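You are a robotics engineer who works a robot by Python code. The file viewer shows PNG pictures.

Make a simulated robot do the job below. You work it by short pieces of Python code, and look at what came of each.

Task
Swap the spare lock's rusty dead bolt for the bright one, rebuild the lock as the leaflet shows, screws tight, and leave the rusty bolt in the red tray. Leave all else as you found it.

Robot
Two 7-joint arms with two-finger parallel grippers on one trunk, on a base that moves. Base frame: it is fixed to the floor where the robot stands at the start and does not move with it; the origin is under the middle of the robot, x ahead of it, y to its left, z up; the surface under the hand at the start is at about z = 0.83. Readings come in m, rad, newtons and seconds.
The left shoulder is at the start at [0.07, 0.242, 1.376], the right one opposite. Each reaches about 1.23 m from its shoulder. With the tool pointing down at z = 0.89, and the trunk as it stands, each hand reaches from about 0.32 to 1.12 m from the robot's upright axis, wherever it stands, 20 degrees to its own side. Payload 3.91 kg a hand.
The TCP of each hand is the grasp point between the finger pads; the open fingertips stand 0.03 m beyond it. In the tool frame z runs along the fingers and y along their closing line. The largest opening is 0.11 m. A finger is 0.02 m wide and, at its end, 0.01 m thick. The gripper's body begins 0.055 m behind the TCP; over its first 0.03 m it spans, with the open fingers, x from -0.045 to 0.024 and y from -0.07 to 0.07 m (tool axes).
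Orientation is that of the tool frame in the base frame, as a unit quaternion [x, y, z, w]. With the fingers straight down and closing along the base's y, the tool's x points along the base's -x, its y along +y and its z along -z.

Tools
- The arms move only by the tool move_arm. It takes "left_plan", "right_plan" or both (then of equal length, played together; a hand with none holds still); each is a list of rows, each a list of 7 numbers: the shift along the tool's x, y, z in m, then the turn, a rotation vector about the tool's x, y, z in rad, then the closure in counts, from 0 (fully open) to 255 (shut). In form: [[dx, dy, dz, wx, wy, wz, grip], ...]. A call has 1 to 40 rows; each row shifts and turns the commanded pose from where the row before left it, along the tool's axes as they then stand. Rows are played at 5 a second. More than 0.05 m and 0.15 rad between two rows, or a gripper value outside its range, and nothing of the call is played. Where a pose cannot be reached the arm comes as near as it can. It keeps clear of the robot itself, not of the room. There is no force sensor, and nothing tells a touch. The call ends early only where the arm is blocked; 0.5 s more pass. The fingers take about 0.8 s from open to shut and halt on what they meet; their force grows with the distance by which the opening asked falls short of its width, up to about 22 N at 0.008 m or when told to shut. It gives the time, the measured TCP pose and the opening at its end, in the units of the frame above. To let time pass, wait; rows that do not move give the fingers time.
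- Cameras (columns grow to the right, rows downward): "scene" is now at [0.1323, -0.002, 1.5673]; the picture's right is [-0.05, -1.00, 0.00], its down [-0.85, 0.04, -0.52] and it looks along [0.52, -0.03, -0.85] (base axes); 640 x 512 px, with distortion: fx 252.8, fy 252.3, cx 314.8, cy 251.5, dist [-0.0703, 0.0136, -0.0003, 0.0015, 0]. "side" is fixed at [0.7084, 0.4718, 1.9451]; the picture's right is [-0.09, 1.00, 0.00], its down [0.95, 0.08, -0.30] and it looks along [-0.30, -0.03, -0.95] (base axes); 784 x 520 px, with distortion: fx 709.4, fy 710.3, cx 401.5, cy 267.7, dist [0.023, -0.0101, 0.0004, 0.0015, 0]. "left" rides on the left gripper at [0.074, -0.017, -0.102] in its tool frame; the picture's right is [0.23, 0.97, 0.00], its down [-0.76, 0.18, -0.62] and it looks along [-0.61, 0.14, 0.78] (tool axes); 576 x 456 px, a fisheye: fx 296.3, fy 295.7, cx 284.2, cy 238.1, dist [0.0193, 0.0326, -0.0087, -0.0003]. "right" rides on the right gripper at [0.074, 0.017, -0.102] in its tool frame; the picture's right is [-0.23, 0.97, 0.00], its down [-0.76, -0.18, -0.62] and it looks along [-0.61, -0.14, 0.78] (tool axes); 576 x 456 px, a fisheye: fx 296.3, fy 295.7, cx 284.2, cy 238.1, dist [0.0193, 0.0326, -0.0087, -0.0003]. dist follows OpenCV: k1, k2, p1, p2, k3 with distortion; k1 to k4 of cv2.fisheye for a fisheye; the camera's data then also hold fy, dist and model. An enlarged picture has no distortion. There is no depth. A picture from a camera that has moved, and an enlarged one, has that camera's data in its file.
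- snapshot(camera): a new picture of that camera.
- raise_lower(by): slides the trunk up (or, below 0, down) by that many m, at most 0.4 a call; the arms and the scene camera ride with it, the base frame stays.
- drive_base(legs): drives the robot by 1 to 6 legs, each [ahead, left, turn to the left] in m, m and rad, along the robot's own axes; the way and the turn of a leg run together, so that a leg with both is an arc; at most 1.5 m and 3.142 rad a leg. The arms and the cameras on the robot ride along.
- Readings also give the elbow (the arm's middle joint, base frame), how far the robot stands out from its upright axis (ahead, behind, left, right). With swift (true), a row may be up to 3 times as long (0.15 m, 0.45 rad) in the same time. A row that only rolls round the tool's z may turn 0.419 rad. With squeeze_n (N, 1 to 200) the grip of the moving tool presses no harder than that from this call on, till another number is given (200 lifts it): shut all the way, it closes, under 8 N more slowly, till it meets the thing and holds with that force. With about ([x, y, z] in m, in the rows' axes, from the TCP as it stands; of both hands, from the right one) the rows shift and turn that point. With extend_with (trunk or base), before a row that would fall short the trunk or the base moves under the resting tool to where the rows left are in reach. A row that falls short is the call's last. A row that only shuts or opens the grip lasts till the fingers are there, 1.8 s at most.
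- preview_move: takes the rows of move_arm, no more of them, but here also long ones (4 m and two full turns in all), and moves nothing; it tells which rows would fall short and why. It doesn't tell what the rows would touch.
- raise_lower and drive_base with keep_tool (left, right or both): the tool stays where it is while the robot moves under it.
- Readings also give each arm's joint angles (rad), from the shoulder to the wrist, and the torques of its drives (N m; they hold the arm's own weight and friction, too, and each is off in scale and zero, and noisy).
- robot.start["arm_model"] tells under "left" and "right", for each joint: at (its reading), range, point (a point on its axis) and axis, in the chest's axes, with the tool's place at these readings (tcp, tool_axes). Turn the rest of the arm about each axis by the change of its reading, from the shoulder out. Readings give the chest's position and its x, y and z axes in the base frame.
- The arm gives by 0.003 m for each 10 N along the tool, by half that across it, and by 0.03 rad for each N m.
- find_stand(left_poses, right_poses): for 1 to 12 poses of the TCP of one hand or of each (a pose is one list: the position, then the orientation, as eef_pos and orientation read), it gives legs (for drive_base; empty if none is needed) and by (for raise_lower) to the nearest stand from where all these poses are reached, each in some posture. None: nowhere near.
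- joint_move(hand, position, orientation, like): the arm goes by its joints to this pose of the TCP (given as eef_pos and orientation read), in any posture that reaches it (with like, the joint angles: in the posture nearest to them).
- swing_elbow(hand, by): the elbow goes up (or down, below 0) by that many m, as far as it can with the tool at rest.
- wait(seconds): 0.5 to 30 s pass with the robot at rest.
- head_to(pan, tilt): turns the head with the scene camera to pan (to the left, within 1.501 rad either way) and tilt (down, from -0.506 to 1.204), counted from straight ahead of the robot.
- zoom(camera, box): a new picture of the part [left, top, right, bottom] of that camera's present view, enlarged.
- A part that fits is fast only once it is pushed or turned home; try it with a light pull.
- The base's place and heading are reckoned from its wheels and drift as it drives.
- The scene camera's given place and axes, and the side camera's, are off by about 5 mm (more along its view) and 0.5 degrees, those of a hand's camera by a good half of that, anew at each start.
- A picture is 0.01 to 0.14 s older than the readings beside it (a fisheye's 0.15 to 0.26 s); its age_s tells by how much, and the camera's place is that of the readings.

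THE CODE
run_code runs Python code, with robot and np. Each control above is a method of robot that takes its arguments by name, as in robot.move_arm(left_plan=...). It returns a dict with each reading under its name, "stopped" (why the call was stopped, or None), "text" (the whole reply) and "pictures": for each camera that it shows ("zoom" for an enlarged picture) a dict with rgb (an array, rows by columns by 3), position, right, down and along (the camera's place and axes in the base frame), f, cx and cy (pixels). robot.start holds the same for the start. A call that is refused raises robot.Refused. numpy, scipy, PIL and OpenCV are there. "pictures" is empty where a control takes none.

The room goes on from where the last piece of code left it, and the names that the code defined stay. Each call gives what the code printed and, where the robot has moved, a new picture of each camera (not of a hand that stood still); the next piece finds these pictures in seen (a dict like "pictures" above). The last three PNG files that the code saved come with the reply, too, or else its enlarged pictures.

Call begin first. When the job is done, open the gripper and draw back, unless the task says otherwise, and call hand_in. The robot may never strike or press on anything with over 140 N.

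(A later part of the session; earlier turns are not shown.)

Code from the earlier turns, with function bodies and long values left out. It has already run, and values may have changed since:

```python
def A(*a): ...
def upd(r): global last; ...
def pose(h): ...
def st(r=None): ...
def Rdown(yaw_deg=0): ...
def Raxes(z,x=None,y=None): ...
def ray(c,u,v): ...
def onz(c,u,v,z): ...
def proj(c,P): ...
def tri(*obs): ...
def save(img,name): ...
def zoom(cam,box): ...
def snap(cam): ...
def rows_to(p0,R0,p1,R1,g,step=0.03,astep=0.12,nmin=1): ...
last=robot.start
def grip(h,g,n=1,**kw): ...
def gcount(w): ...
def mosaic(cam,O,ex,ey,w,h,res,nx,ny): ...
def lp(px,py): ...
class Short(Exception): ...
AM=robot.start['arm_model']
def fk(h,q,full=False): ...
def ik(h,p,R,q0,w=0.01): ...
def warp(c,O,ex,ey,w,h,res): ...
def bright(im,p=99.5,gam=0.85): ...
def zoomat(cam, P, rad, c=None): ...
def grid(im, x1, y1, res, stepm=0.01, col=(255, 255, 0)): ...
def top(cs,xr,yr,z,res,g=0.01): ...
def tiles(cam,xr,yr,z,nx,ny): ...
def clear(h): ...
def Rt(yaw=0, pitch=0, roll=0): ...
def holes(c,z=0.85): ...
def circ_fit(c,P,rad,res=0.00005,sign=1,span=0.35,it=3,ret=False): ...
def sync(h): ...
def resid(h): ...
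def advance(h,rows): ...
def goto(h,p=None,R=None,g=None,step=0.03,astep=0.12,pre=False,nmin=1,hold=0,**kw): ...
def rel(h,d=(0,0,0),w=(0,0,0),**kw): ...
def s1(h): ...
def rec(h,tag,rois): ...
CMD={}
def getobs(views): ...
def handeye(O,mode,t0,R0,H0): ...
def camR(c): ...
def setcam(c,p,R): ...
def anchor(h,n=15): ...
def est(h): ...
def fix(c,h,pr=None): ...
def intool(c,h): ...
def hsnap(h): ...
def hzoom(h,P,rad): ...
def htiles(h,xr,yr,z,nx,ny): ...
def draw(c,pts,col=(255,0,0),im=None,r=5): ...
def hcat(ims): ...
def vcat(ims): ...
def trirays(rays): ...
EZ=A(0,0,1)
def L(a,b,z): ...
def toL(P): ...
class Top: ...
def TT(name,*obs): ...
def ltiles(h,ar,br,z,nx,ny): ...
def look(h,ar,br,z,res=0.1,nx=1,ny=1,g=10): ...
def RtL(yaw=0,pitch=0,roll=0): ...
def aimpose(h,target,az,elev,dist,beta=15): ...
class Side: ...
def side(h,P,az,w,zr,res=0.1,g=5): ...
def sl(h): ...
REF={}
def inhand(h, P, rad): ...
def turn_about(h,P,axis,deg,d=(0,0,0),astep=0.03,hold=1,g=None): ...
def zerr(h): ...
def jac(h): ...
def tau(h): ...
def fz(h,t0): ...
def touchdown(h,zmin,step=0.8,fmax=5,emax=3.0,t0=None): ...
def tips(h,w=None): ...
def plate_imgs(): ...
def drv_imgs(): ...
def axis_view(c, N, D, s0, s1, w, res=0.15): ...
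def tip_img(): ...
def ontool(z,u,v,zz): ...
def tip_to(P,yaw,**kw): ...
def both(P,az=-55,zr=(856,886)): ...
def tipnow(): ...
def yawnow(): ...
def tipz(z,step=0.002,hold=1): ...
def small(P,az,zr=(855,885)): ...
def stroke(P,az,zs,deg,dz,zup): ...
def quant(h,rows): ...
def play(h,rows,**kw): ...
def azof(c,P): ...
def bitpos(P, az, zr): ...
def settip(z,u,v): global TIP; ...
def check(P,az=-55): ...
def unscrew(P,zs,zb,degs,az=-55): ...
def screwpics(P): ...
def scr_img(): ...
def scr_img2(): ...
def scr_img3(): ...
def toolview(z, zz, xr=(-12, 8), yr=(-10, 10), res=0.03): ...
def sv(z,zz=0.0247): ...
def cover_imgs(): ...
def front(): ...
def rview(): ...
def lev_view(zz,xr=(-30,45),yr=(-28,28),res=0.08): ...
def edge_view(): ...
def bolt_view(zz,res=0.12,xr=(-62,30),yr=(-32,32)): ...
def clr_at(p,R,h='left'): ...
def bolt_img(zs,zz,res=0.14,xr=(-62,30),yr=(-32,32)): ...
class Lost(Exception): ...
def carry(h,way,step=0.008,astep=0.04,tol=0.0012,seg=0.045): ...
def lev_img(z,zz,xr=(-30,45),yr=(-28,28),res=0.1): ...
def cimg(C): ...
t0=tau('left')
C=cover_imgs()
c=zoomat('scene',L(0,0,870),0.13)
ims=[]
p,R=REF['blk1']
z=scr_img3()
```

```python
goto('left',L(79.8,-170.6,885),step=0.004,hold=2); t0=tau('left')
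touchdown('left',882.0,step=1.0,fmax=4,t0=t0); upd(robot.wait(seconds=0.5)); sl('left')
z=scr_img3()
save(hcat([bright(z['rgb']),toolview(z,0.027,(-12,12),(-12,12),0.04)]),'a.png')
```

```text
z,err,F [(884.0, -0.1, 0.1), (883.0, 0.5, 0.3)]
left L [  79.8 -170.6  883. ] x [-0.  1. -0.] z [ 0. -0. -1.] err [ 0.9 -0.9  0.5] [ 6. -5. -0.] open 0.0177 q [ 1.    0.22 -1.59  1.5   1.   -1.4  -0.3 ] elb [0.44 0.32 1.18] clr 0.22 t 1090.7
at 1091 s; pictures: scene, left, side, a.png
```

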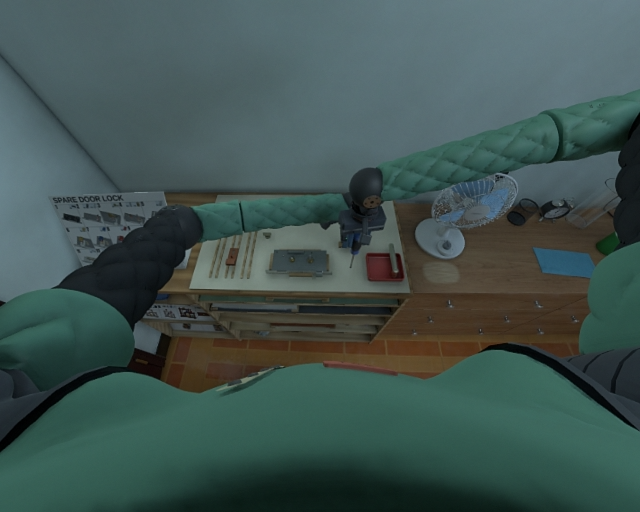

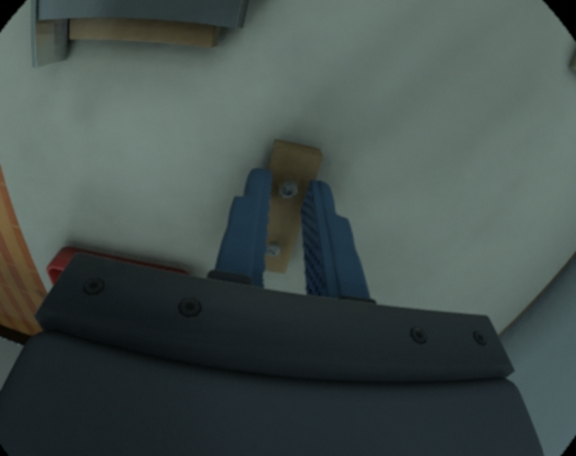

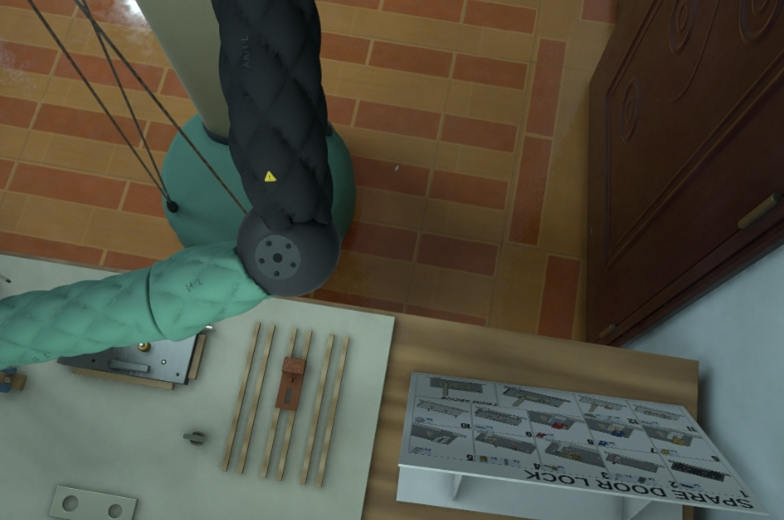

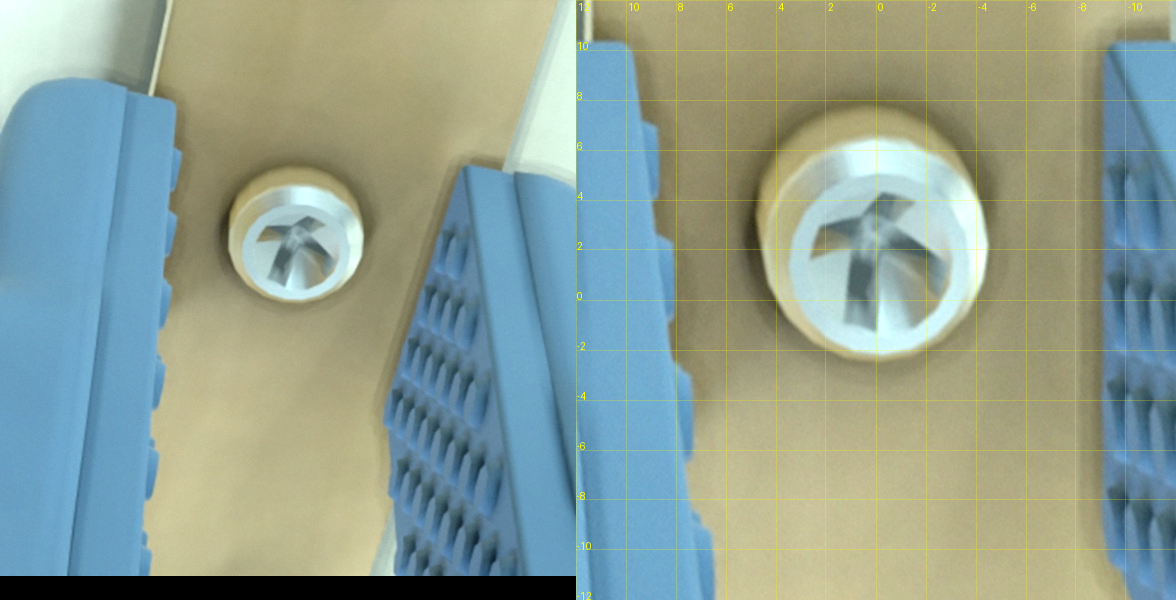

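```python
goto('left',L(79.7,-170.2,881.8),hold=2); print(fz('left',t0))
grip('left',255,3,squeeze_n=7)
z0=scr_img3()
rel('left',[0,0,0.004],step=0.001,hold=1); z1=scr_img3()
rel('left',[0,0,0.010],step=0.002,hold=2); z2=scr_img3(); sl('left')
save(vcat([hcat([bright(z['rgb']) for z in (z0,z1,z2)]),hcat([toolview(z,0.027,(-12,12),(-12,12),24/576) for z in (z0,z1,z2)])]),'a.png')
```

```text
-0.0709379169463615
opening 0.0082
left L [  79.7 -170.2  895.8] x [-0.  1. -0.] z [ 0. -0. -1.] err [ 1.7 -0.4  0.6] [-2. -3. -0.] open 0.0082 q [ 1.    0.22 -1.58  1.52  1.01 -1.41 -0.3 ] elb [0.44 0.33 1.19] clr 0.22 t 1095.6
at 1096 s; pictures: scene, left, side, a.png
```

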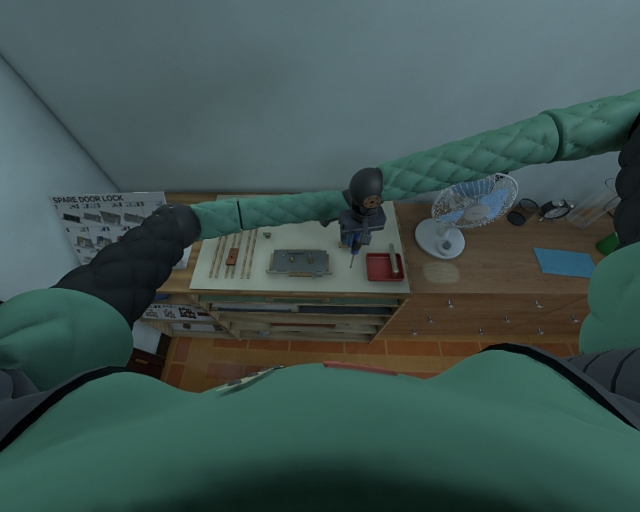

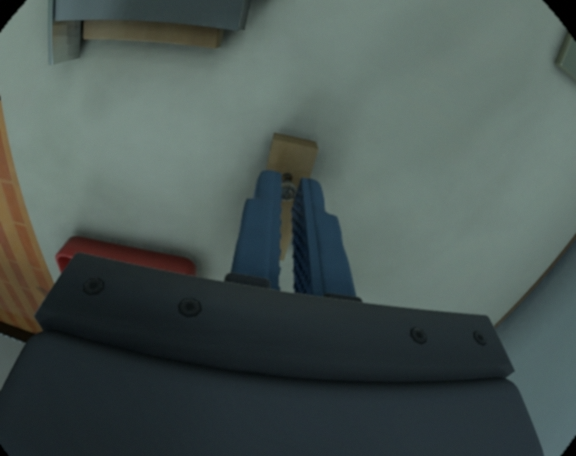

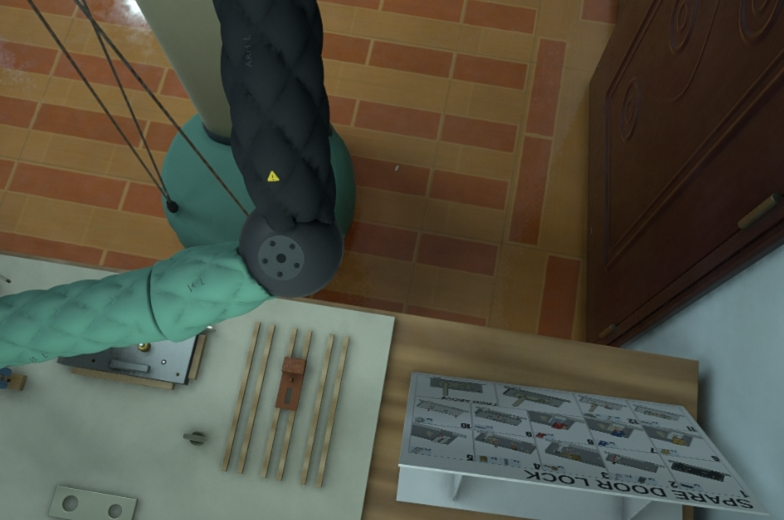

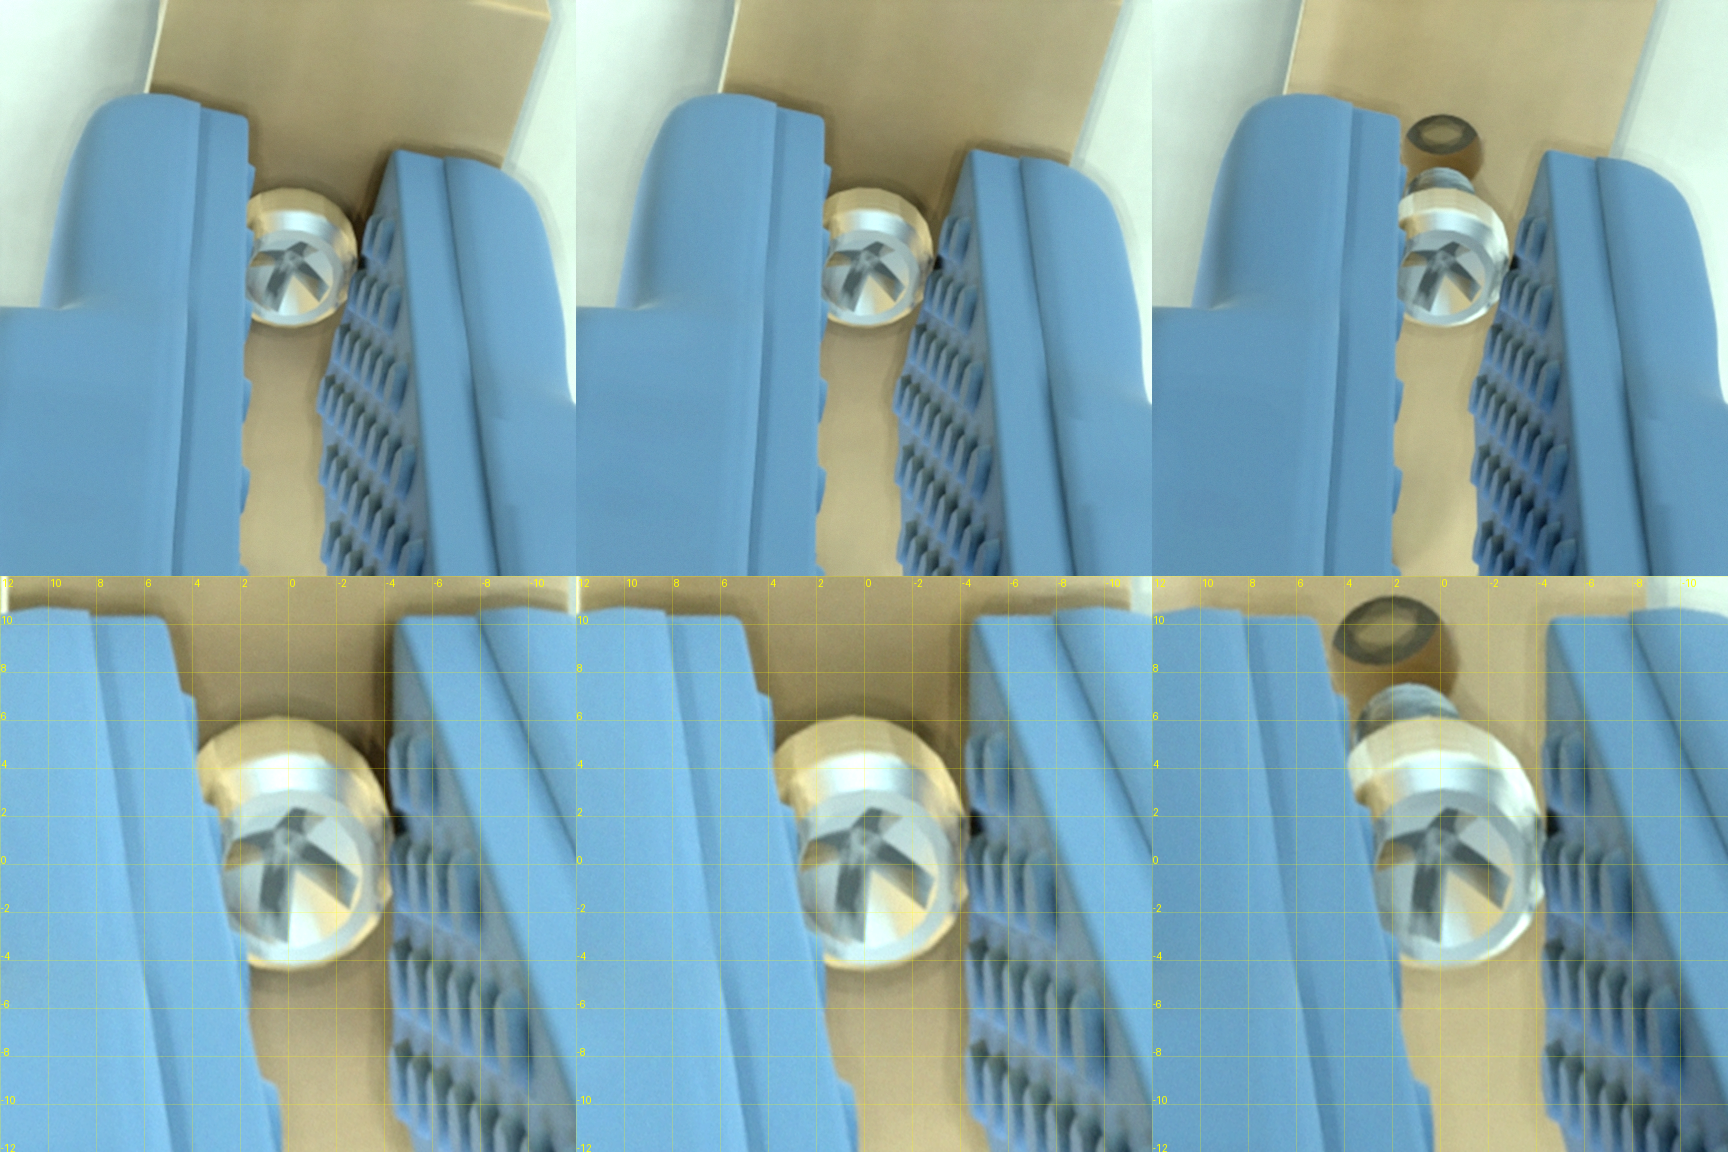

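```python
carry('left',[(L(80,-170,912),None),(L(62,-60,912),None),(L(62,60,912),None),(L(32.5,87.0,912),None)],step=0.006,tol=0.0007)
goto('left',L(32.5,87.0,904),step=0.002,hold=3); sl('left')
z=scr_img3(); zr=REF['scrR_hole']
save(vcat([hcat([bright(z['rgb']),toolview(z,(904-861.6)/1000,(-12,12),(-12,12),24/576),toolview(z,0.0375,(-12,12),(-12,12),24/576)]),
 hcat([bright(zr['rgb']),toolview(zr,0.0255,(-12,12),(-12,12),24/576),toolview(zr,0.036,(-12,12),(-12,12),24/576)])]),'a.png')
```

```text
left L [ 32.5  87.  904. ] x [-0.  1. -0.] z [ 0. -0. -1.] err [ 0.6 -0.1  0. ] [-4. -1.  2.] open 0.0082 q [ 0.99  0.68 -1.58  1.84  1.02 -1.33 -0.43] elb [0.36 0.55 1.23] clr 0.19 t 1110.5
at 1111 s; pictures: scene, left, side, a.png
```

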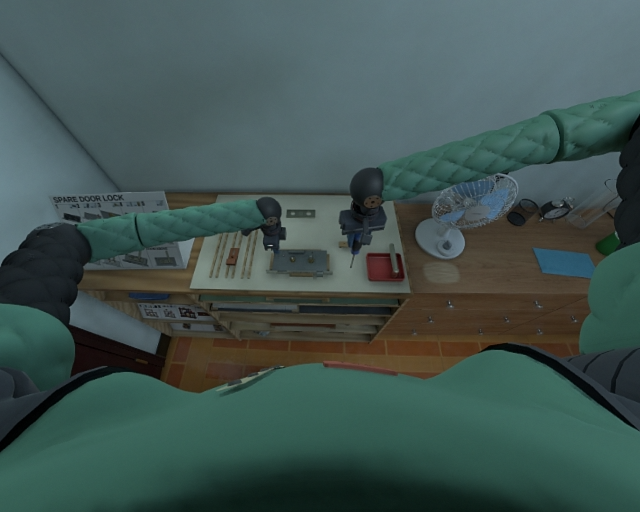

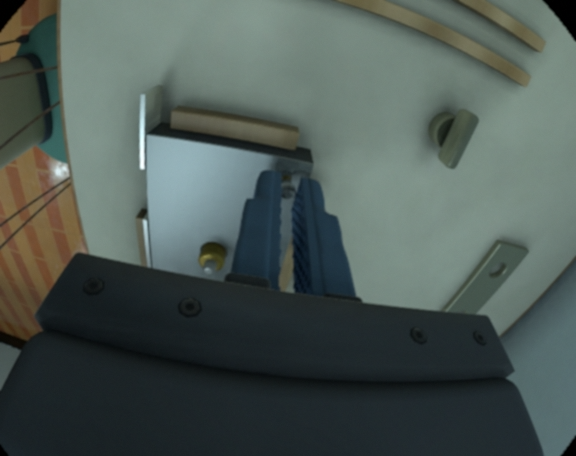

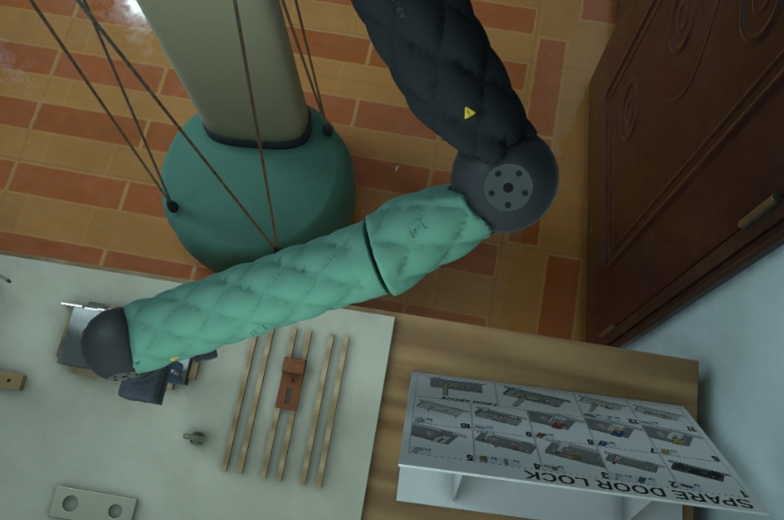

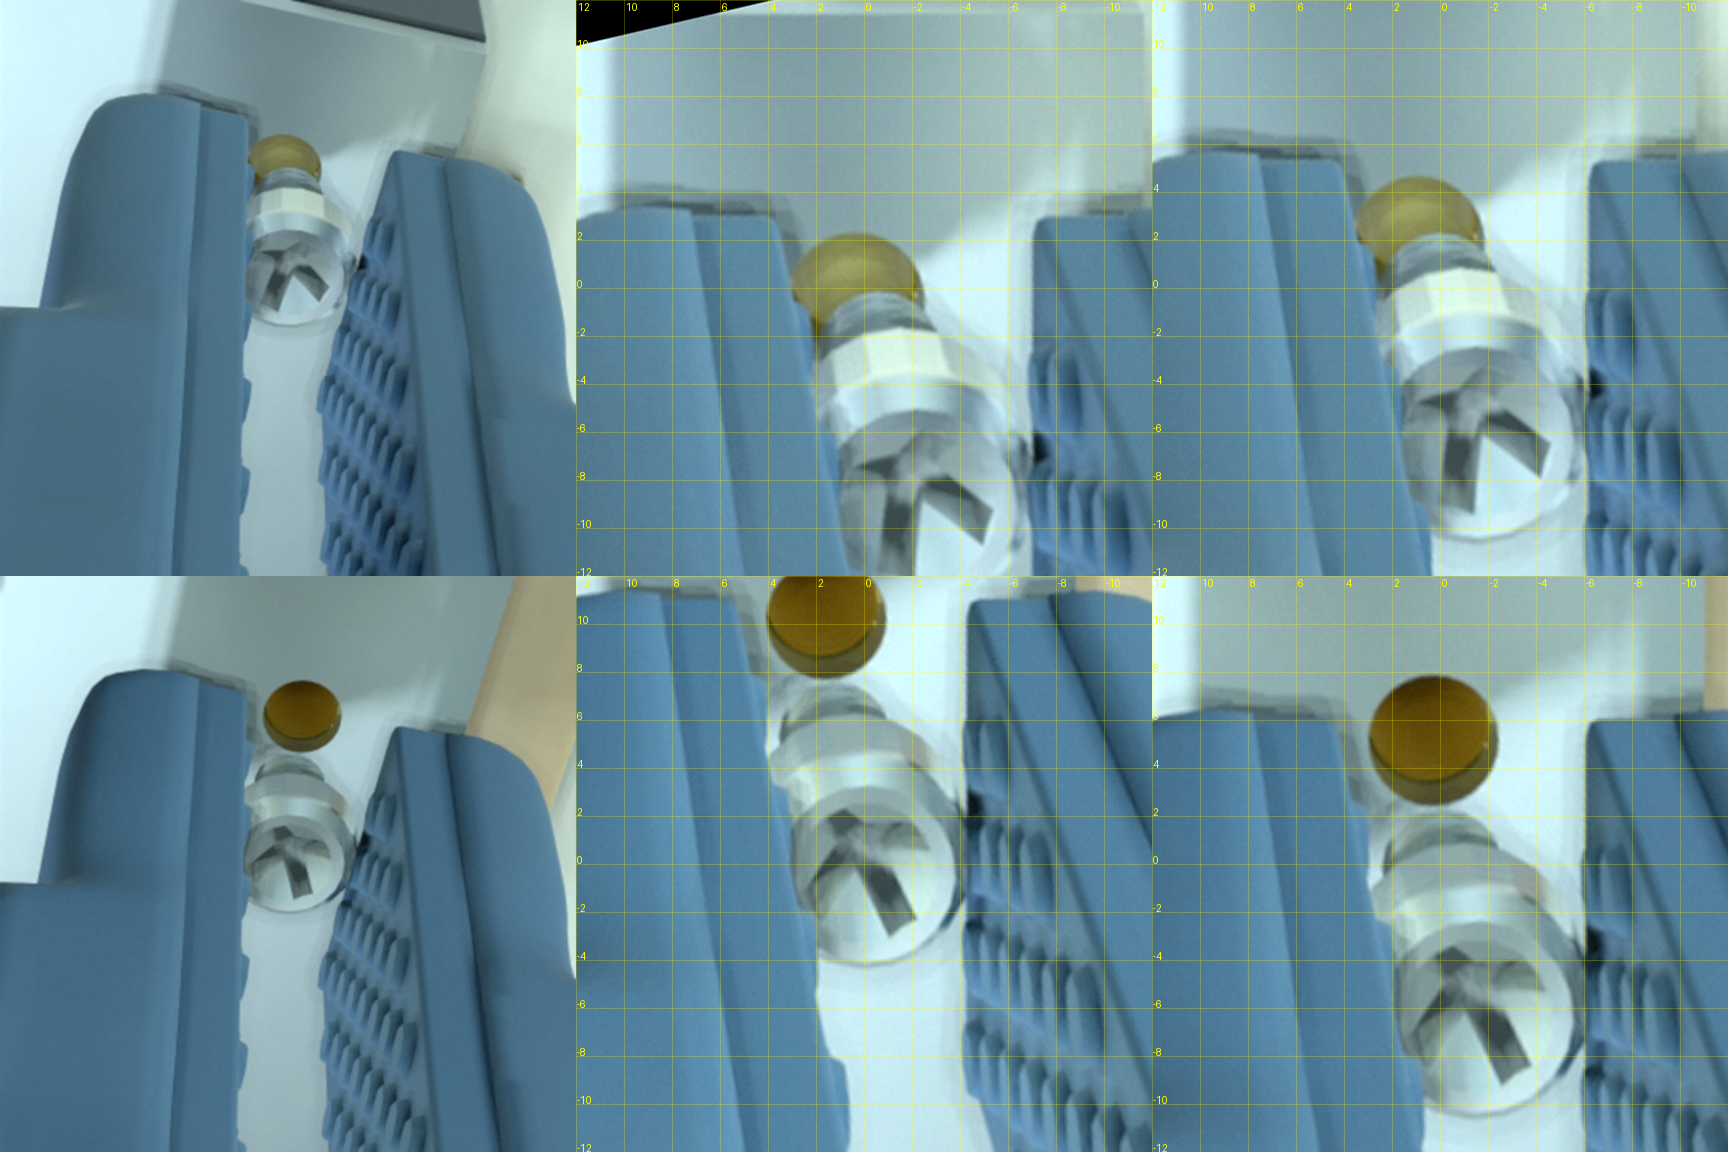

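```python
goto('left',L(32.2,86.6,900.5),step=0.0015,hold=3); sl('left'); t0=tau('left')
z=scr_img3()
row1=hcat([bright(z['rgb']),toolview(z,(900.5-861.6)/1000,(-12,12),(-12,12),24/576)])
touchdown('left',898.0,step=0.8,fmax=3.5,t0=t0); upd(robot.wait(seconds=0.5))
z=scr_img3(); zc=toL(CMD['left'][0])[2]
save(vcat([row1,hcat([bright(z['rgb']),toolview(z,(zc-861.6)/1000,(-12,12),(-12,12),24/576)])]),'a.png')
c=zoomat('scene',L(32,87,868),0.025); save(bright(c['rgb']),'b.png')
```

```text
left L [ 32.2  86.6 900.5] x [-0.  1. -0.] z [ 0. -0. -1.] err [ 0.9 -0.3  0.3] [-4. -1.  2.] open 0.0082 q [ 0.99  0.68 -1.58  1.83  1.02 -1.33 -0.43] elb [0.36 0.55 1.23] clr 0.19 t 1111.8
z,err,F [(899.7, 0.4, 0.4), (898.9, -1.0, -0.1), (898.1, -0.1, 0.1)]
at 1114 s; pictures: scene, left, side, a.png, b.png
```

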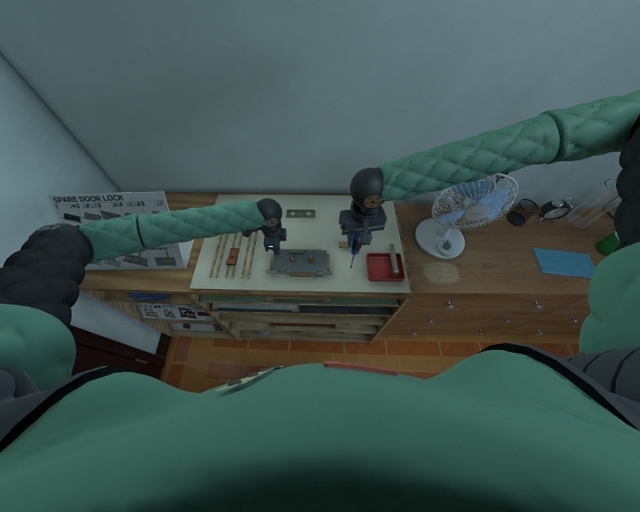

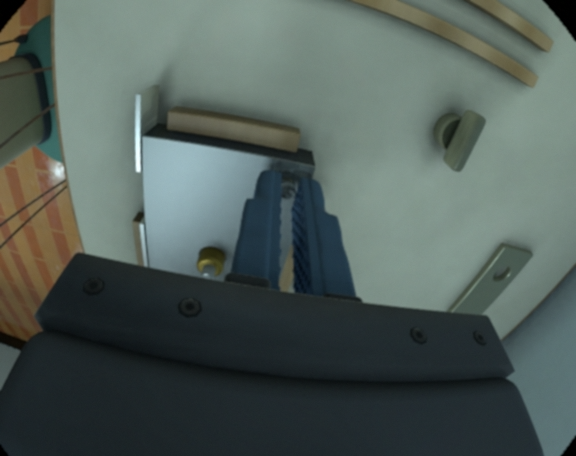

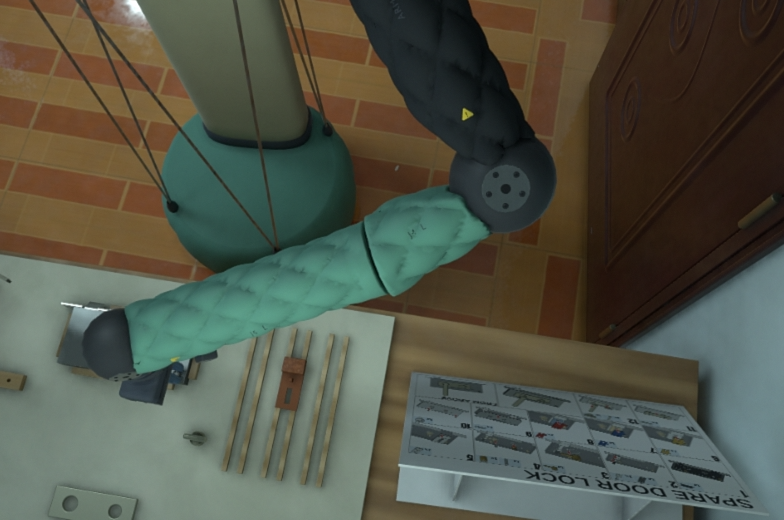

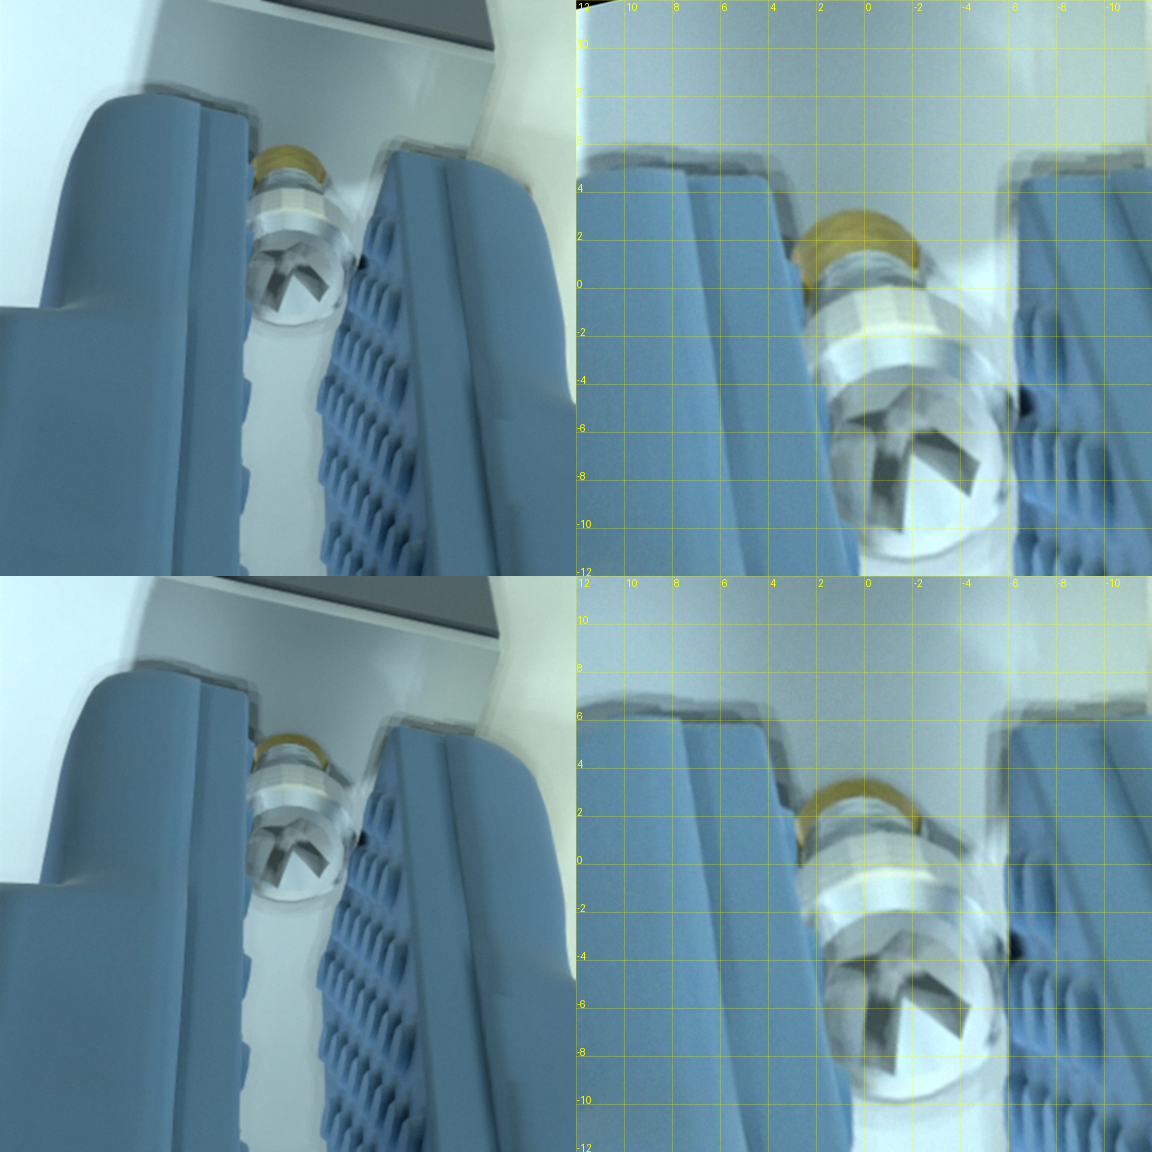

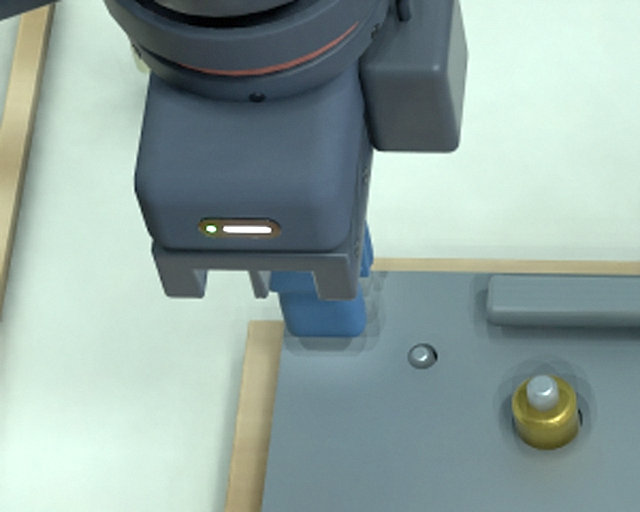

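```python
goto('left',L(32.2,86.8,897.3),hold=1)
ims=[]
for zc in (896.5,895.7,894.9):
    goto('left',L(32.2,86.8,zc),hold=2); f=fz('left',t0); print(zc,round(zerr('left'),1),round(f,1))
    ims.append(bright(scr_img3()['rgb']))
    if f>3: break
save(hcat(ims),'a.png')
```

```text
896.5 1.4 1.0
895.7 -1.1 -0.1
894.9 -0.3 -0.3
at 1117 s; pictures: scene, left, side, a.png
```

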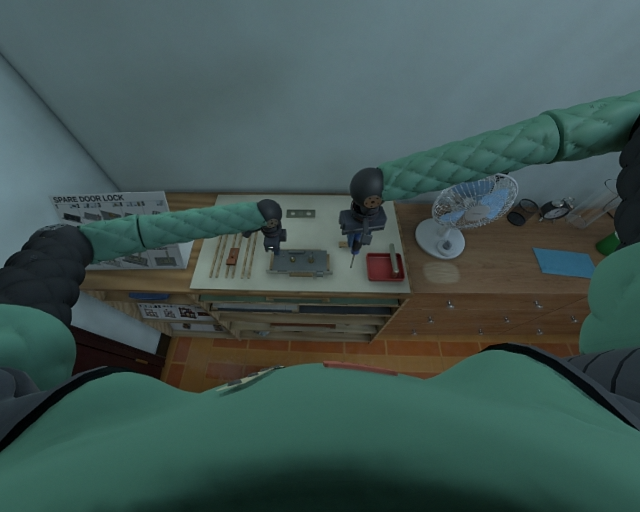

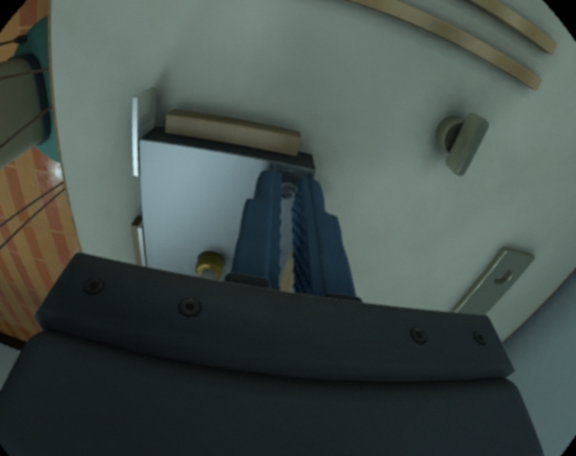

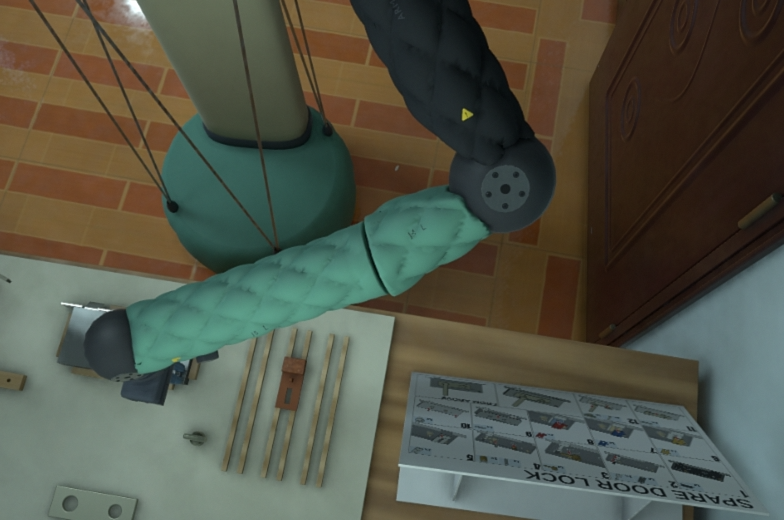

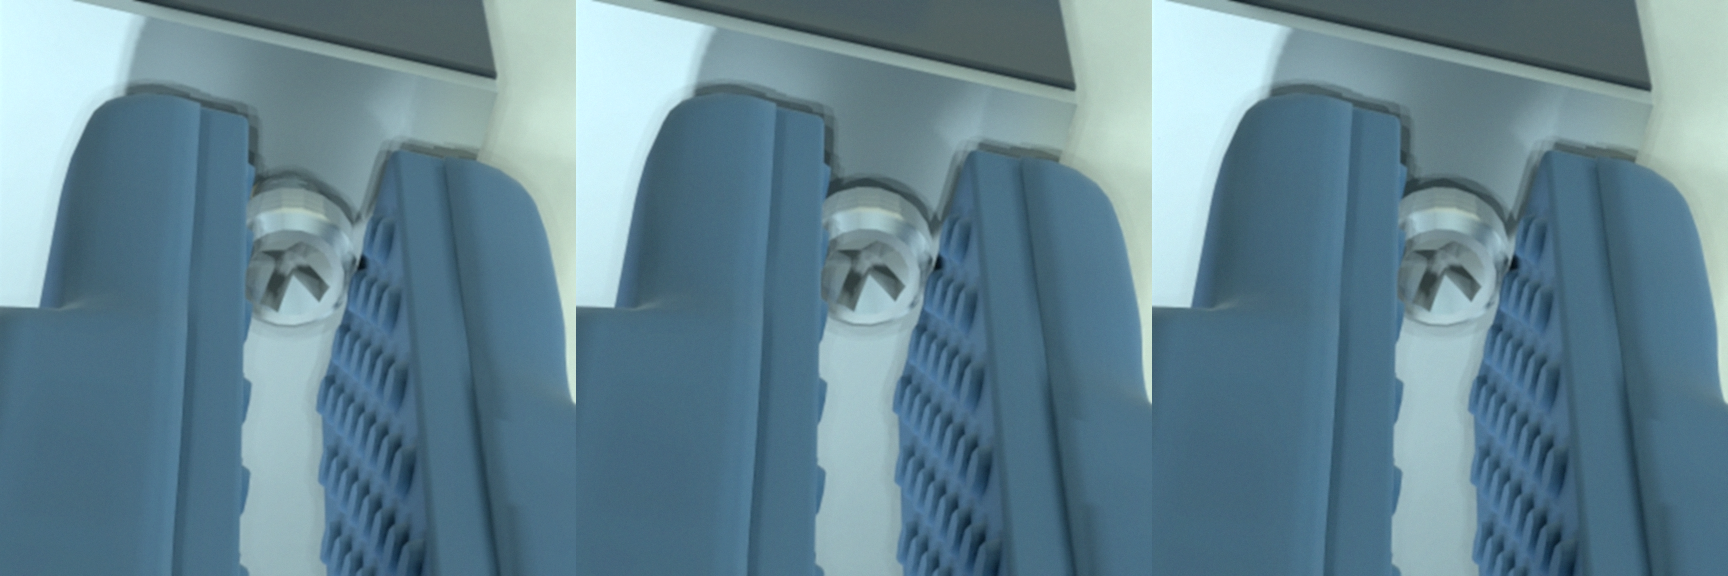

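```python
ims=[]
for zc in (894.2,893.5,892.8):
    goto('left',L(32.2,86.7,zc),hold=2); f=fz('left',t0); print(zc,round(zerr('left'),1),round(f,1))
    ims.append(bright(scr_img3()['rgb']))
    if f>2.5: break
save(hcat(ims),'a.png'); sl('left'); print(AM['left']['range'][6])
```

```text
894.2 0.4 1.6
893.5 1.1 2.7
left L [ 32.2  86.7 893.5] x [-0.  1. -0.] z [ 0. -0. -1.] err [ 0.6 -0.6  1.1] [-1. -1.  2.] open 0.0082 q [ 0.98  0.68 -1.58  1.82  1.01 -1.32 -0.43] elb [0.36 0.55 1.23] clr 0.19 t 1118.0
[-3.00197, 3.00197]
at 1118 s; pictures: scene, side, a.png
```

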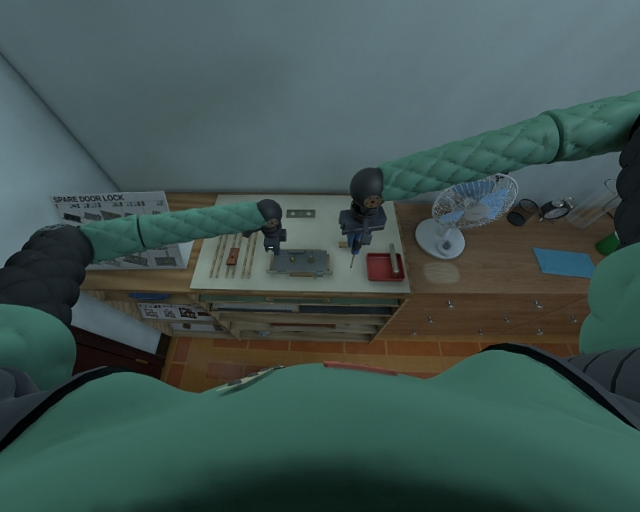

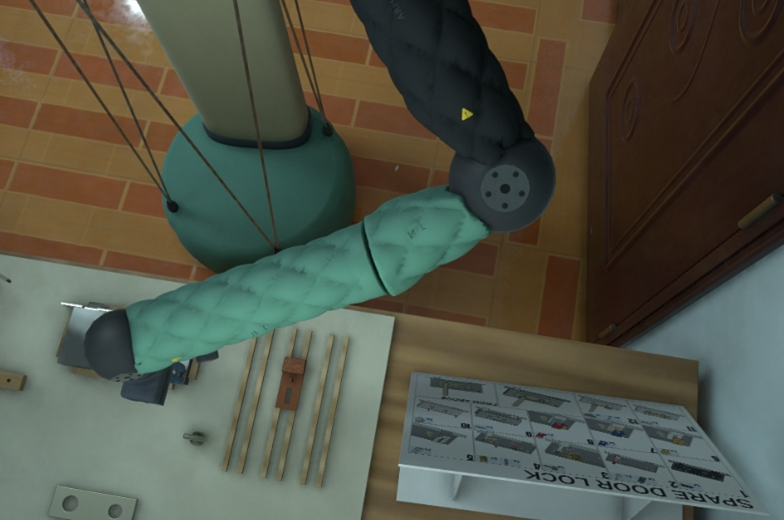

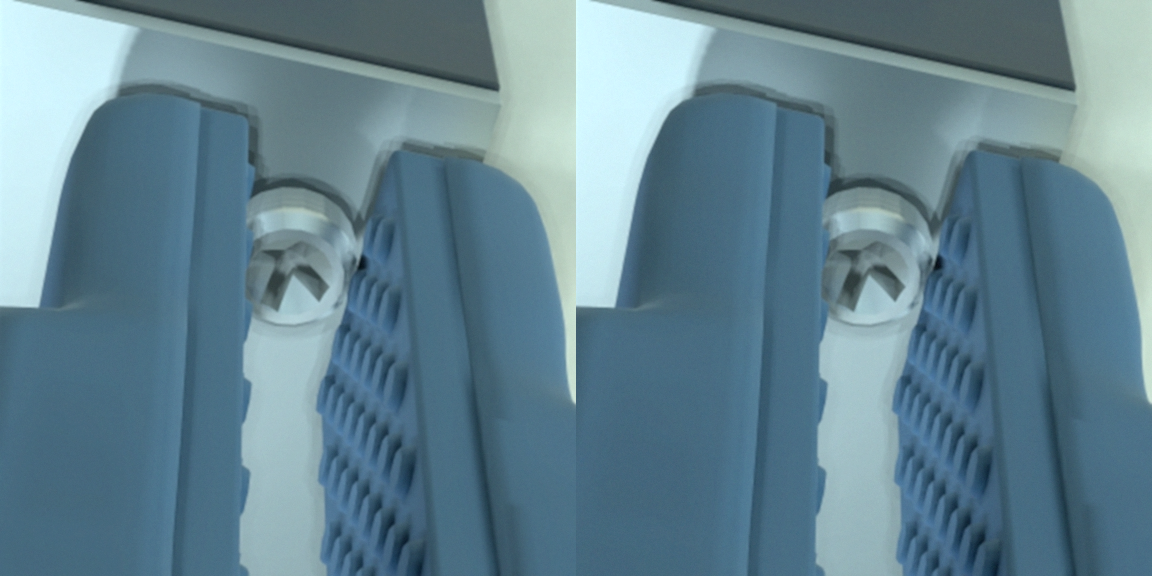

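```python
goto('left',L(32.2,86.7,893.9),hold=1)
p,R=CMD['left']; Pax=p+R.apply([0.0002,0,0])
ims=[]
for k in range(3):
    turn_about('left',Pax,EZ,-45,d=(0,0,-0.0001),astep=0.1,hold=2); sl('left')
    z=scr_img3(); ims.append(bright(z['rgb']))
    if abs(last['left_opening']-0.0082)>0.001: break
save(hcat(ims),'a.png')
```

```text
left L [ 32.1  86.7 893.8] x [ 0.707  0.707 -0.   ] z [ 0. -0. -1.] err [-0.6 -0.3  1.2] [2. 1. 6.] open 0.0082 q [ 1.08  0.67 -1.71  1.82  1.05 -1.26 -1.16] elb [0.38 0.55 1.26] clr 0.19 t 1120.6
left L [ 32.   86.9 893.7] x [1.    0.001 0.   ] z [ 0. -0. -1.] err [ 0.4  2.1 -0.6] [-2.  0.  9.] open 0.0082 q [ 1.18  0.66 -1.84  1.82  1.1  -1.18 -1.91] elb [0.4  0.54 1.29] clr 0.19 t 1122.7
left L [ 32.1  87.  893.6] x [ 0.708 -0.706  0.   ] z [ 0. -0. -1.] err [1.2 1.1 0.6] [0. 0. 2.] open 0.0082 q [ 1.26  0.63 -1.95  1.82  1.14 -1.11 -2.66] elb [0.42 0.53 1.32] clr 0.19 t 1124.8
at 1125 s; pictures: scene, left, side, a.png
```

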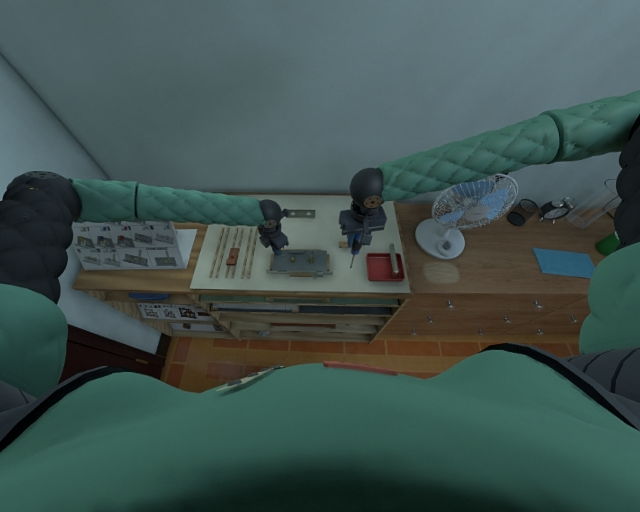

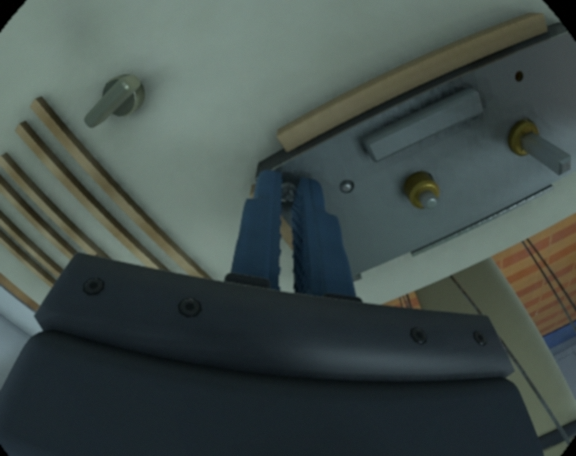

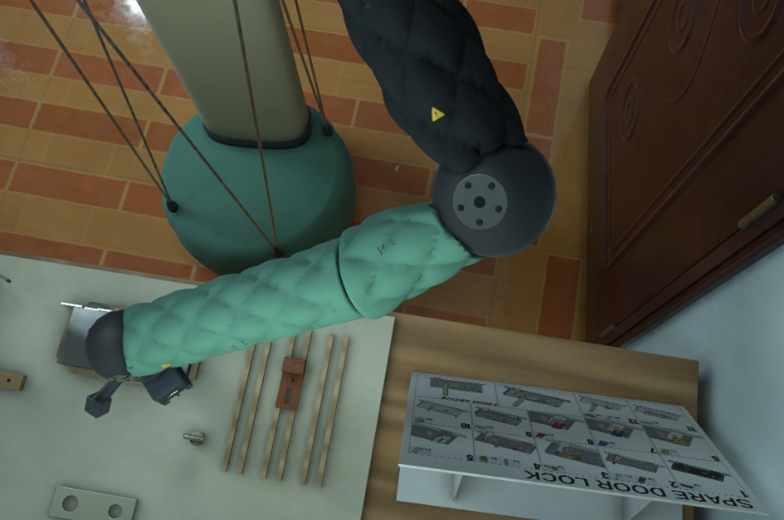

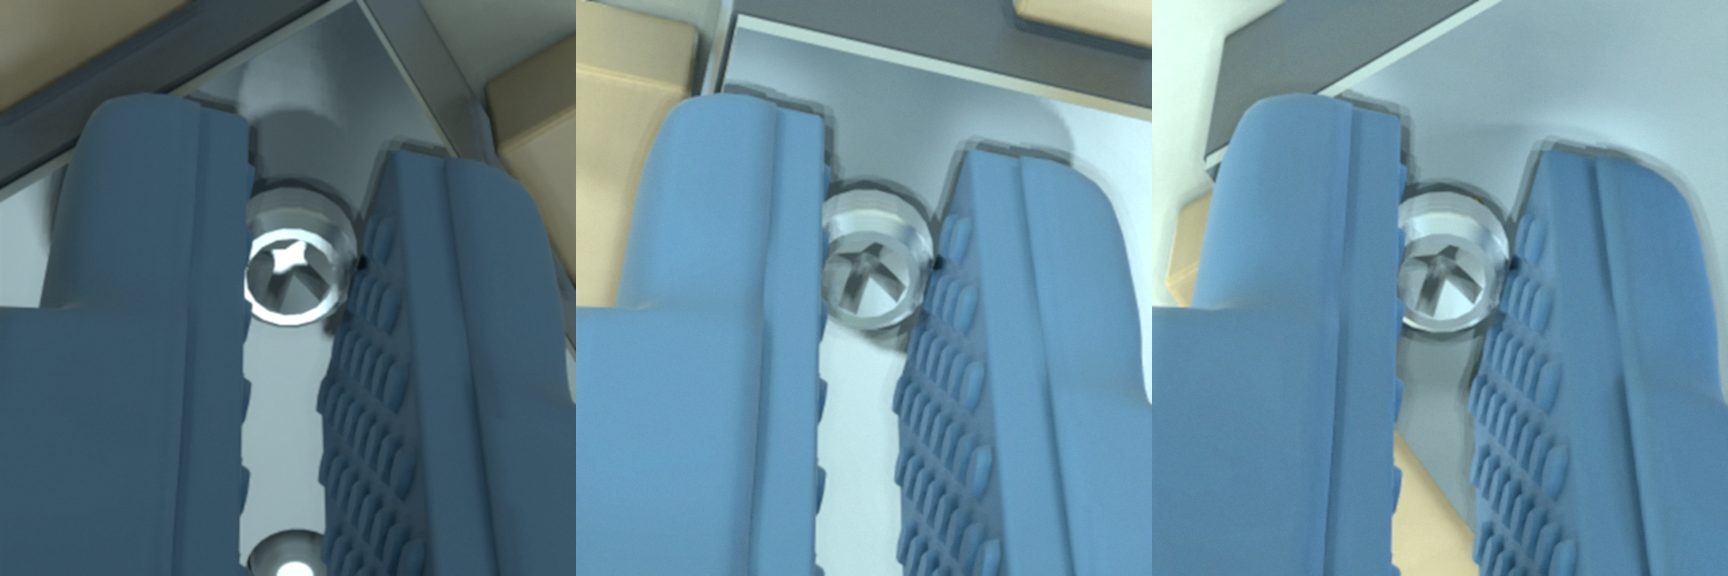

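```python
grip('left',gcount(0.016),2)
z0=scr_img3()
p,R=CMD['left']
turn_about('left',p,EZ,270,astep=0.14,hold=3); sl('left')
z=scr_img3()
save(hcat([bright(z0['rgb']),bright(z['rgb']),toolview(z,0.0262,(-12,12),(-12,12),24/576)]),'a.png')
```

```text
opening 0.0163
left L [ 32.1  87.  893.6] x [-0.706 -0.708  0.001] z [-0. -0. -1.] err [ 0.4  0.1 -0.6] [1. 2. 1.] open 0.0163 q [ 0.67  0.63 -1.18  1.82  0.84 -1.54  1.76] elb [0.29 0.53 1.13] clr 0.20 t 1133.3
at 1133 s; pictures: scene, left, side, a.png
```

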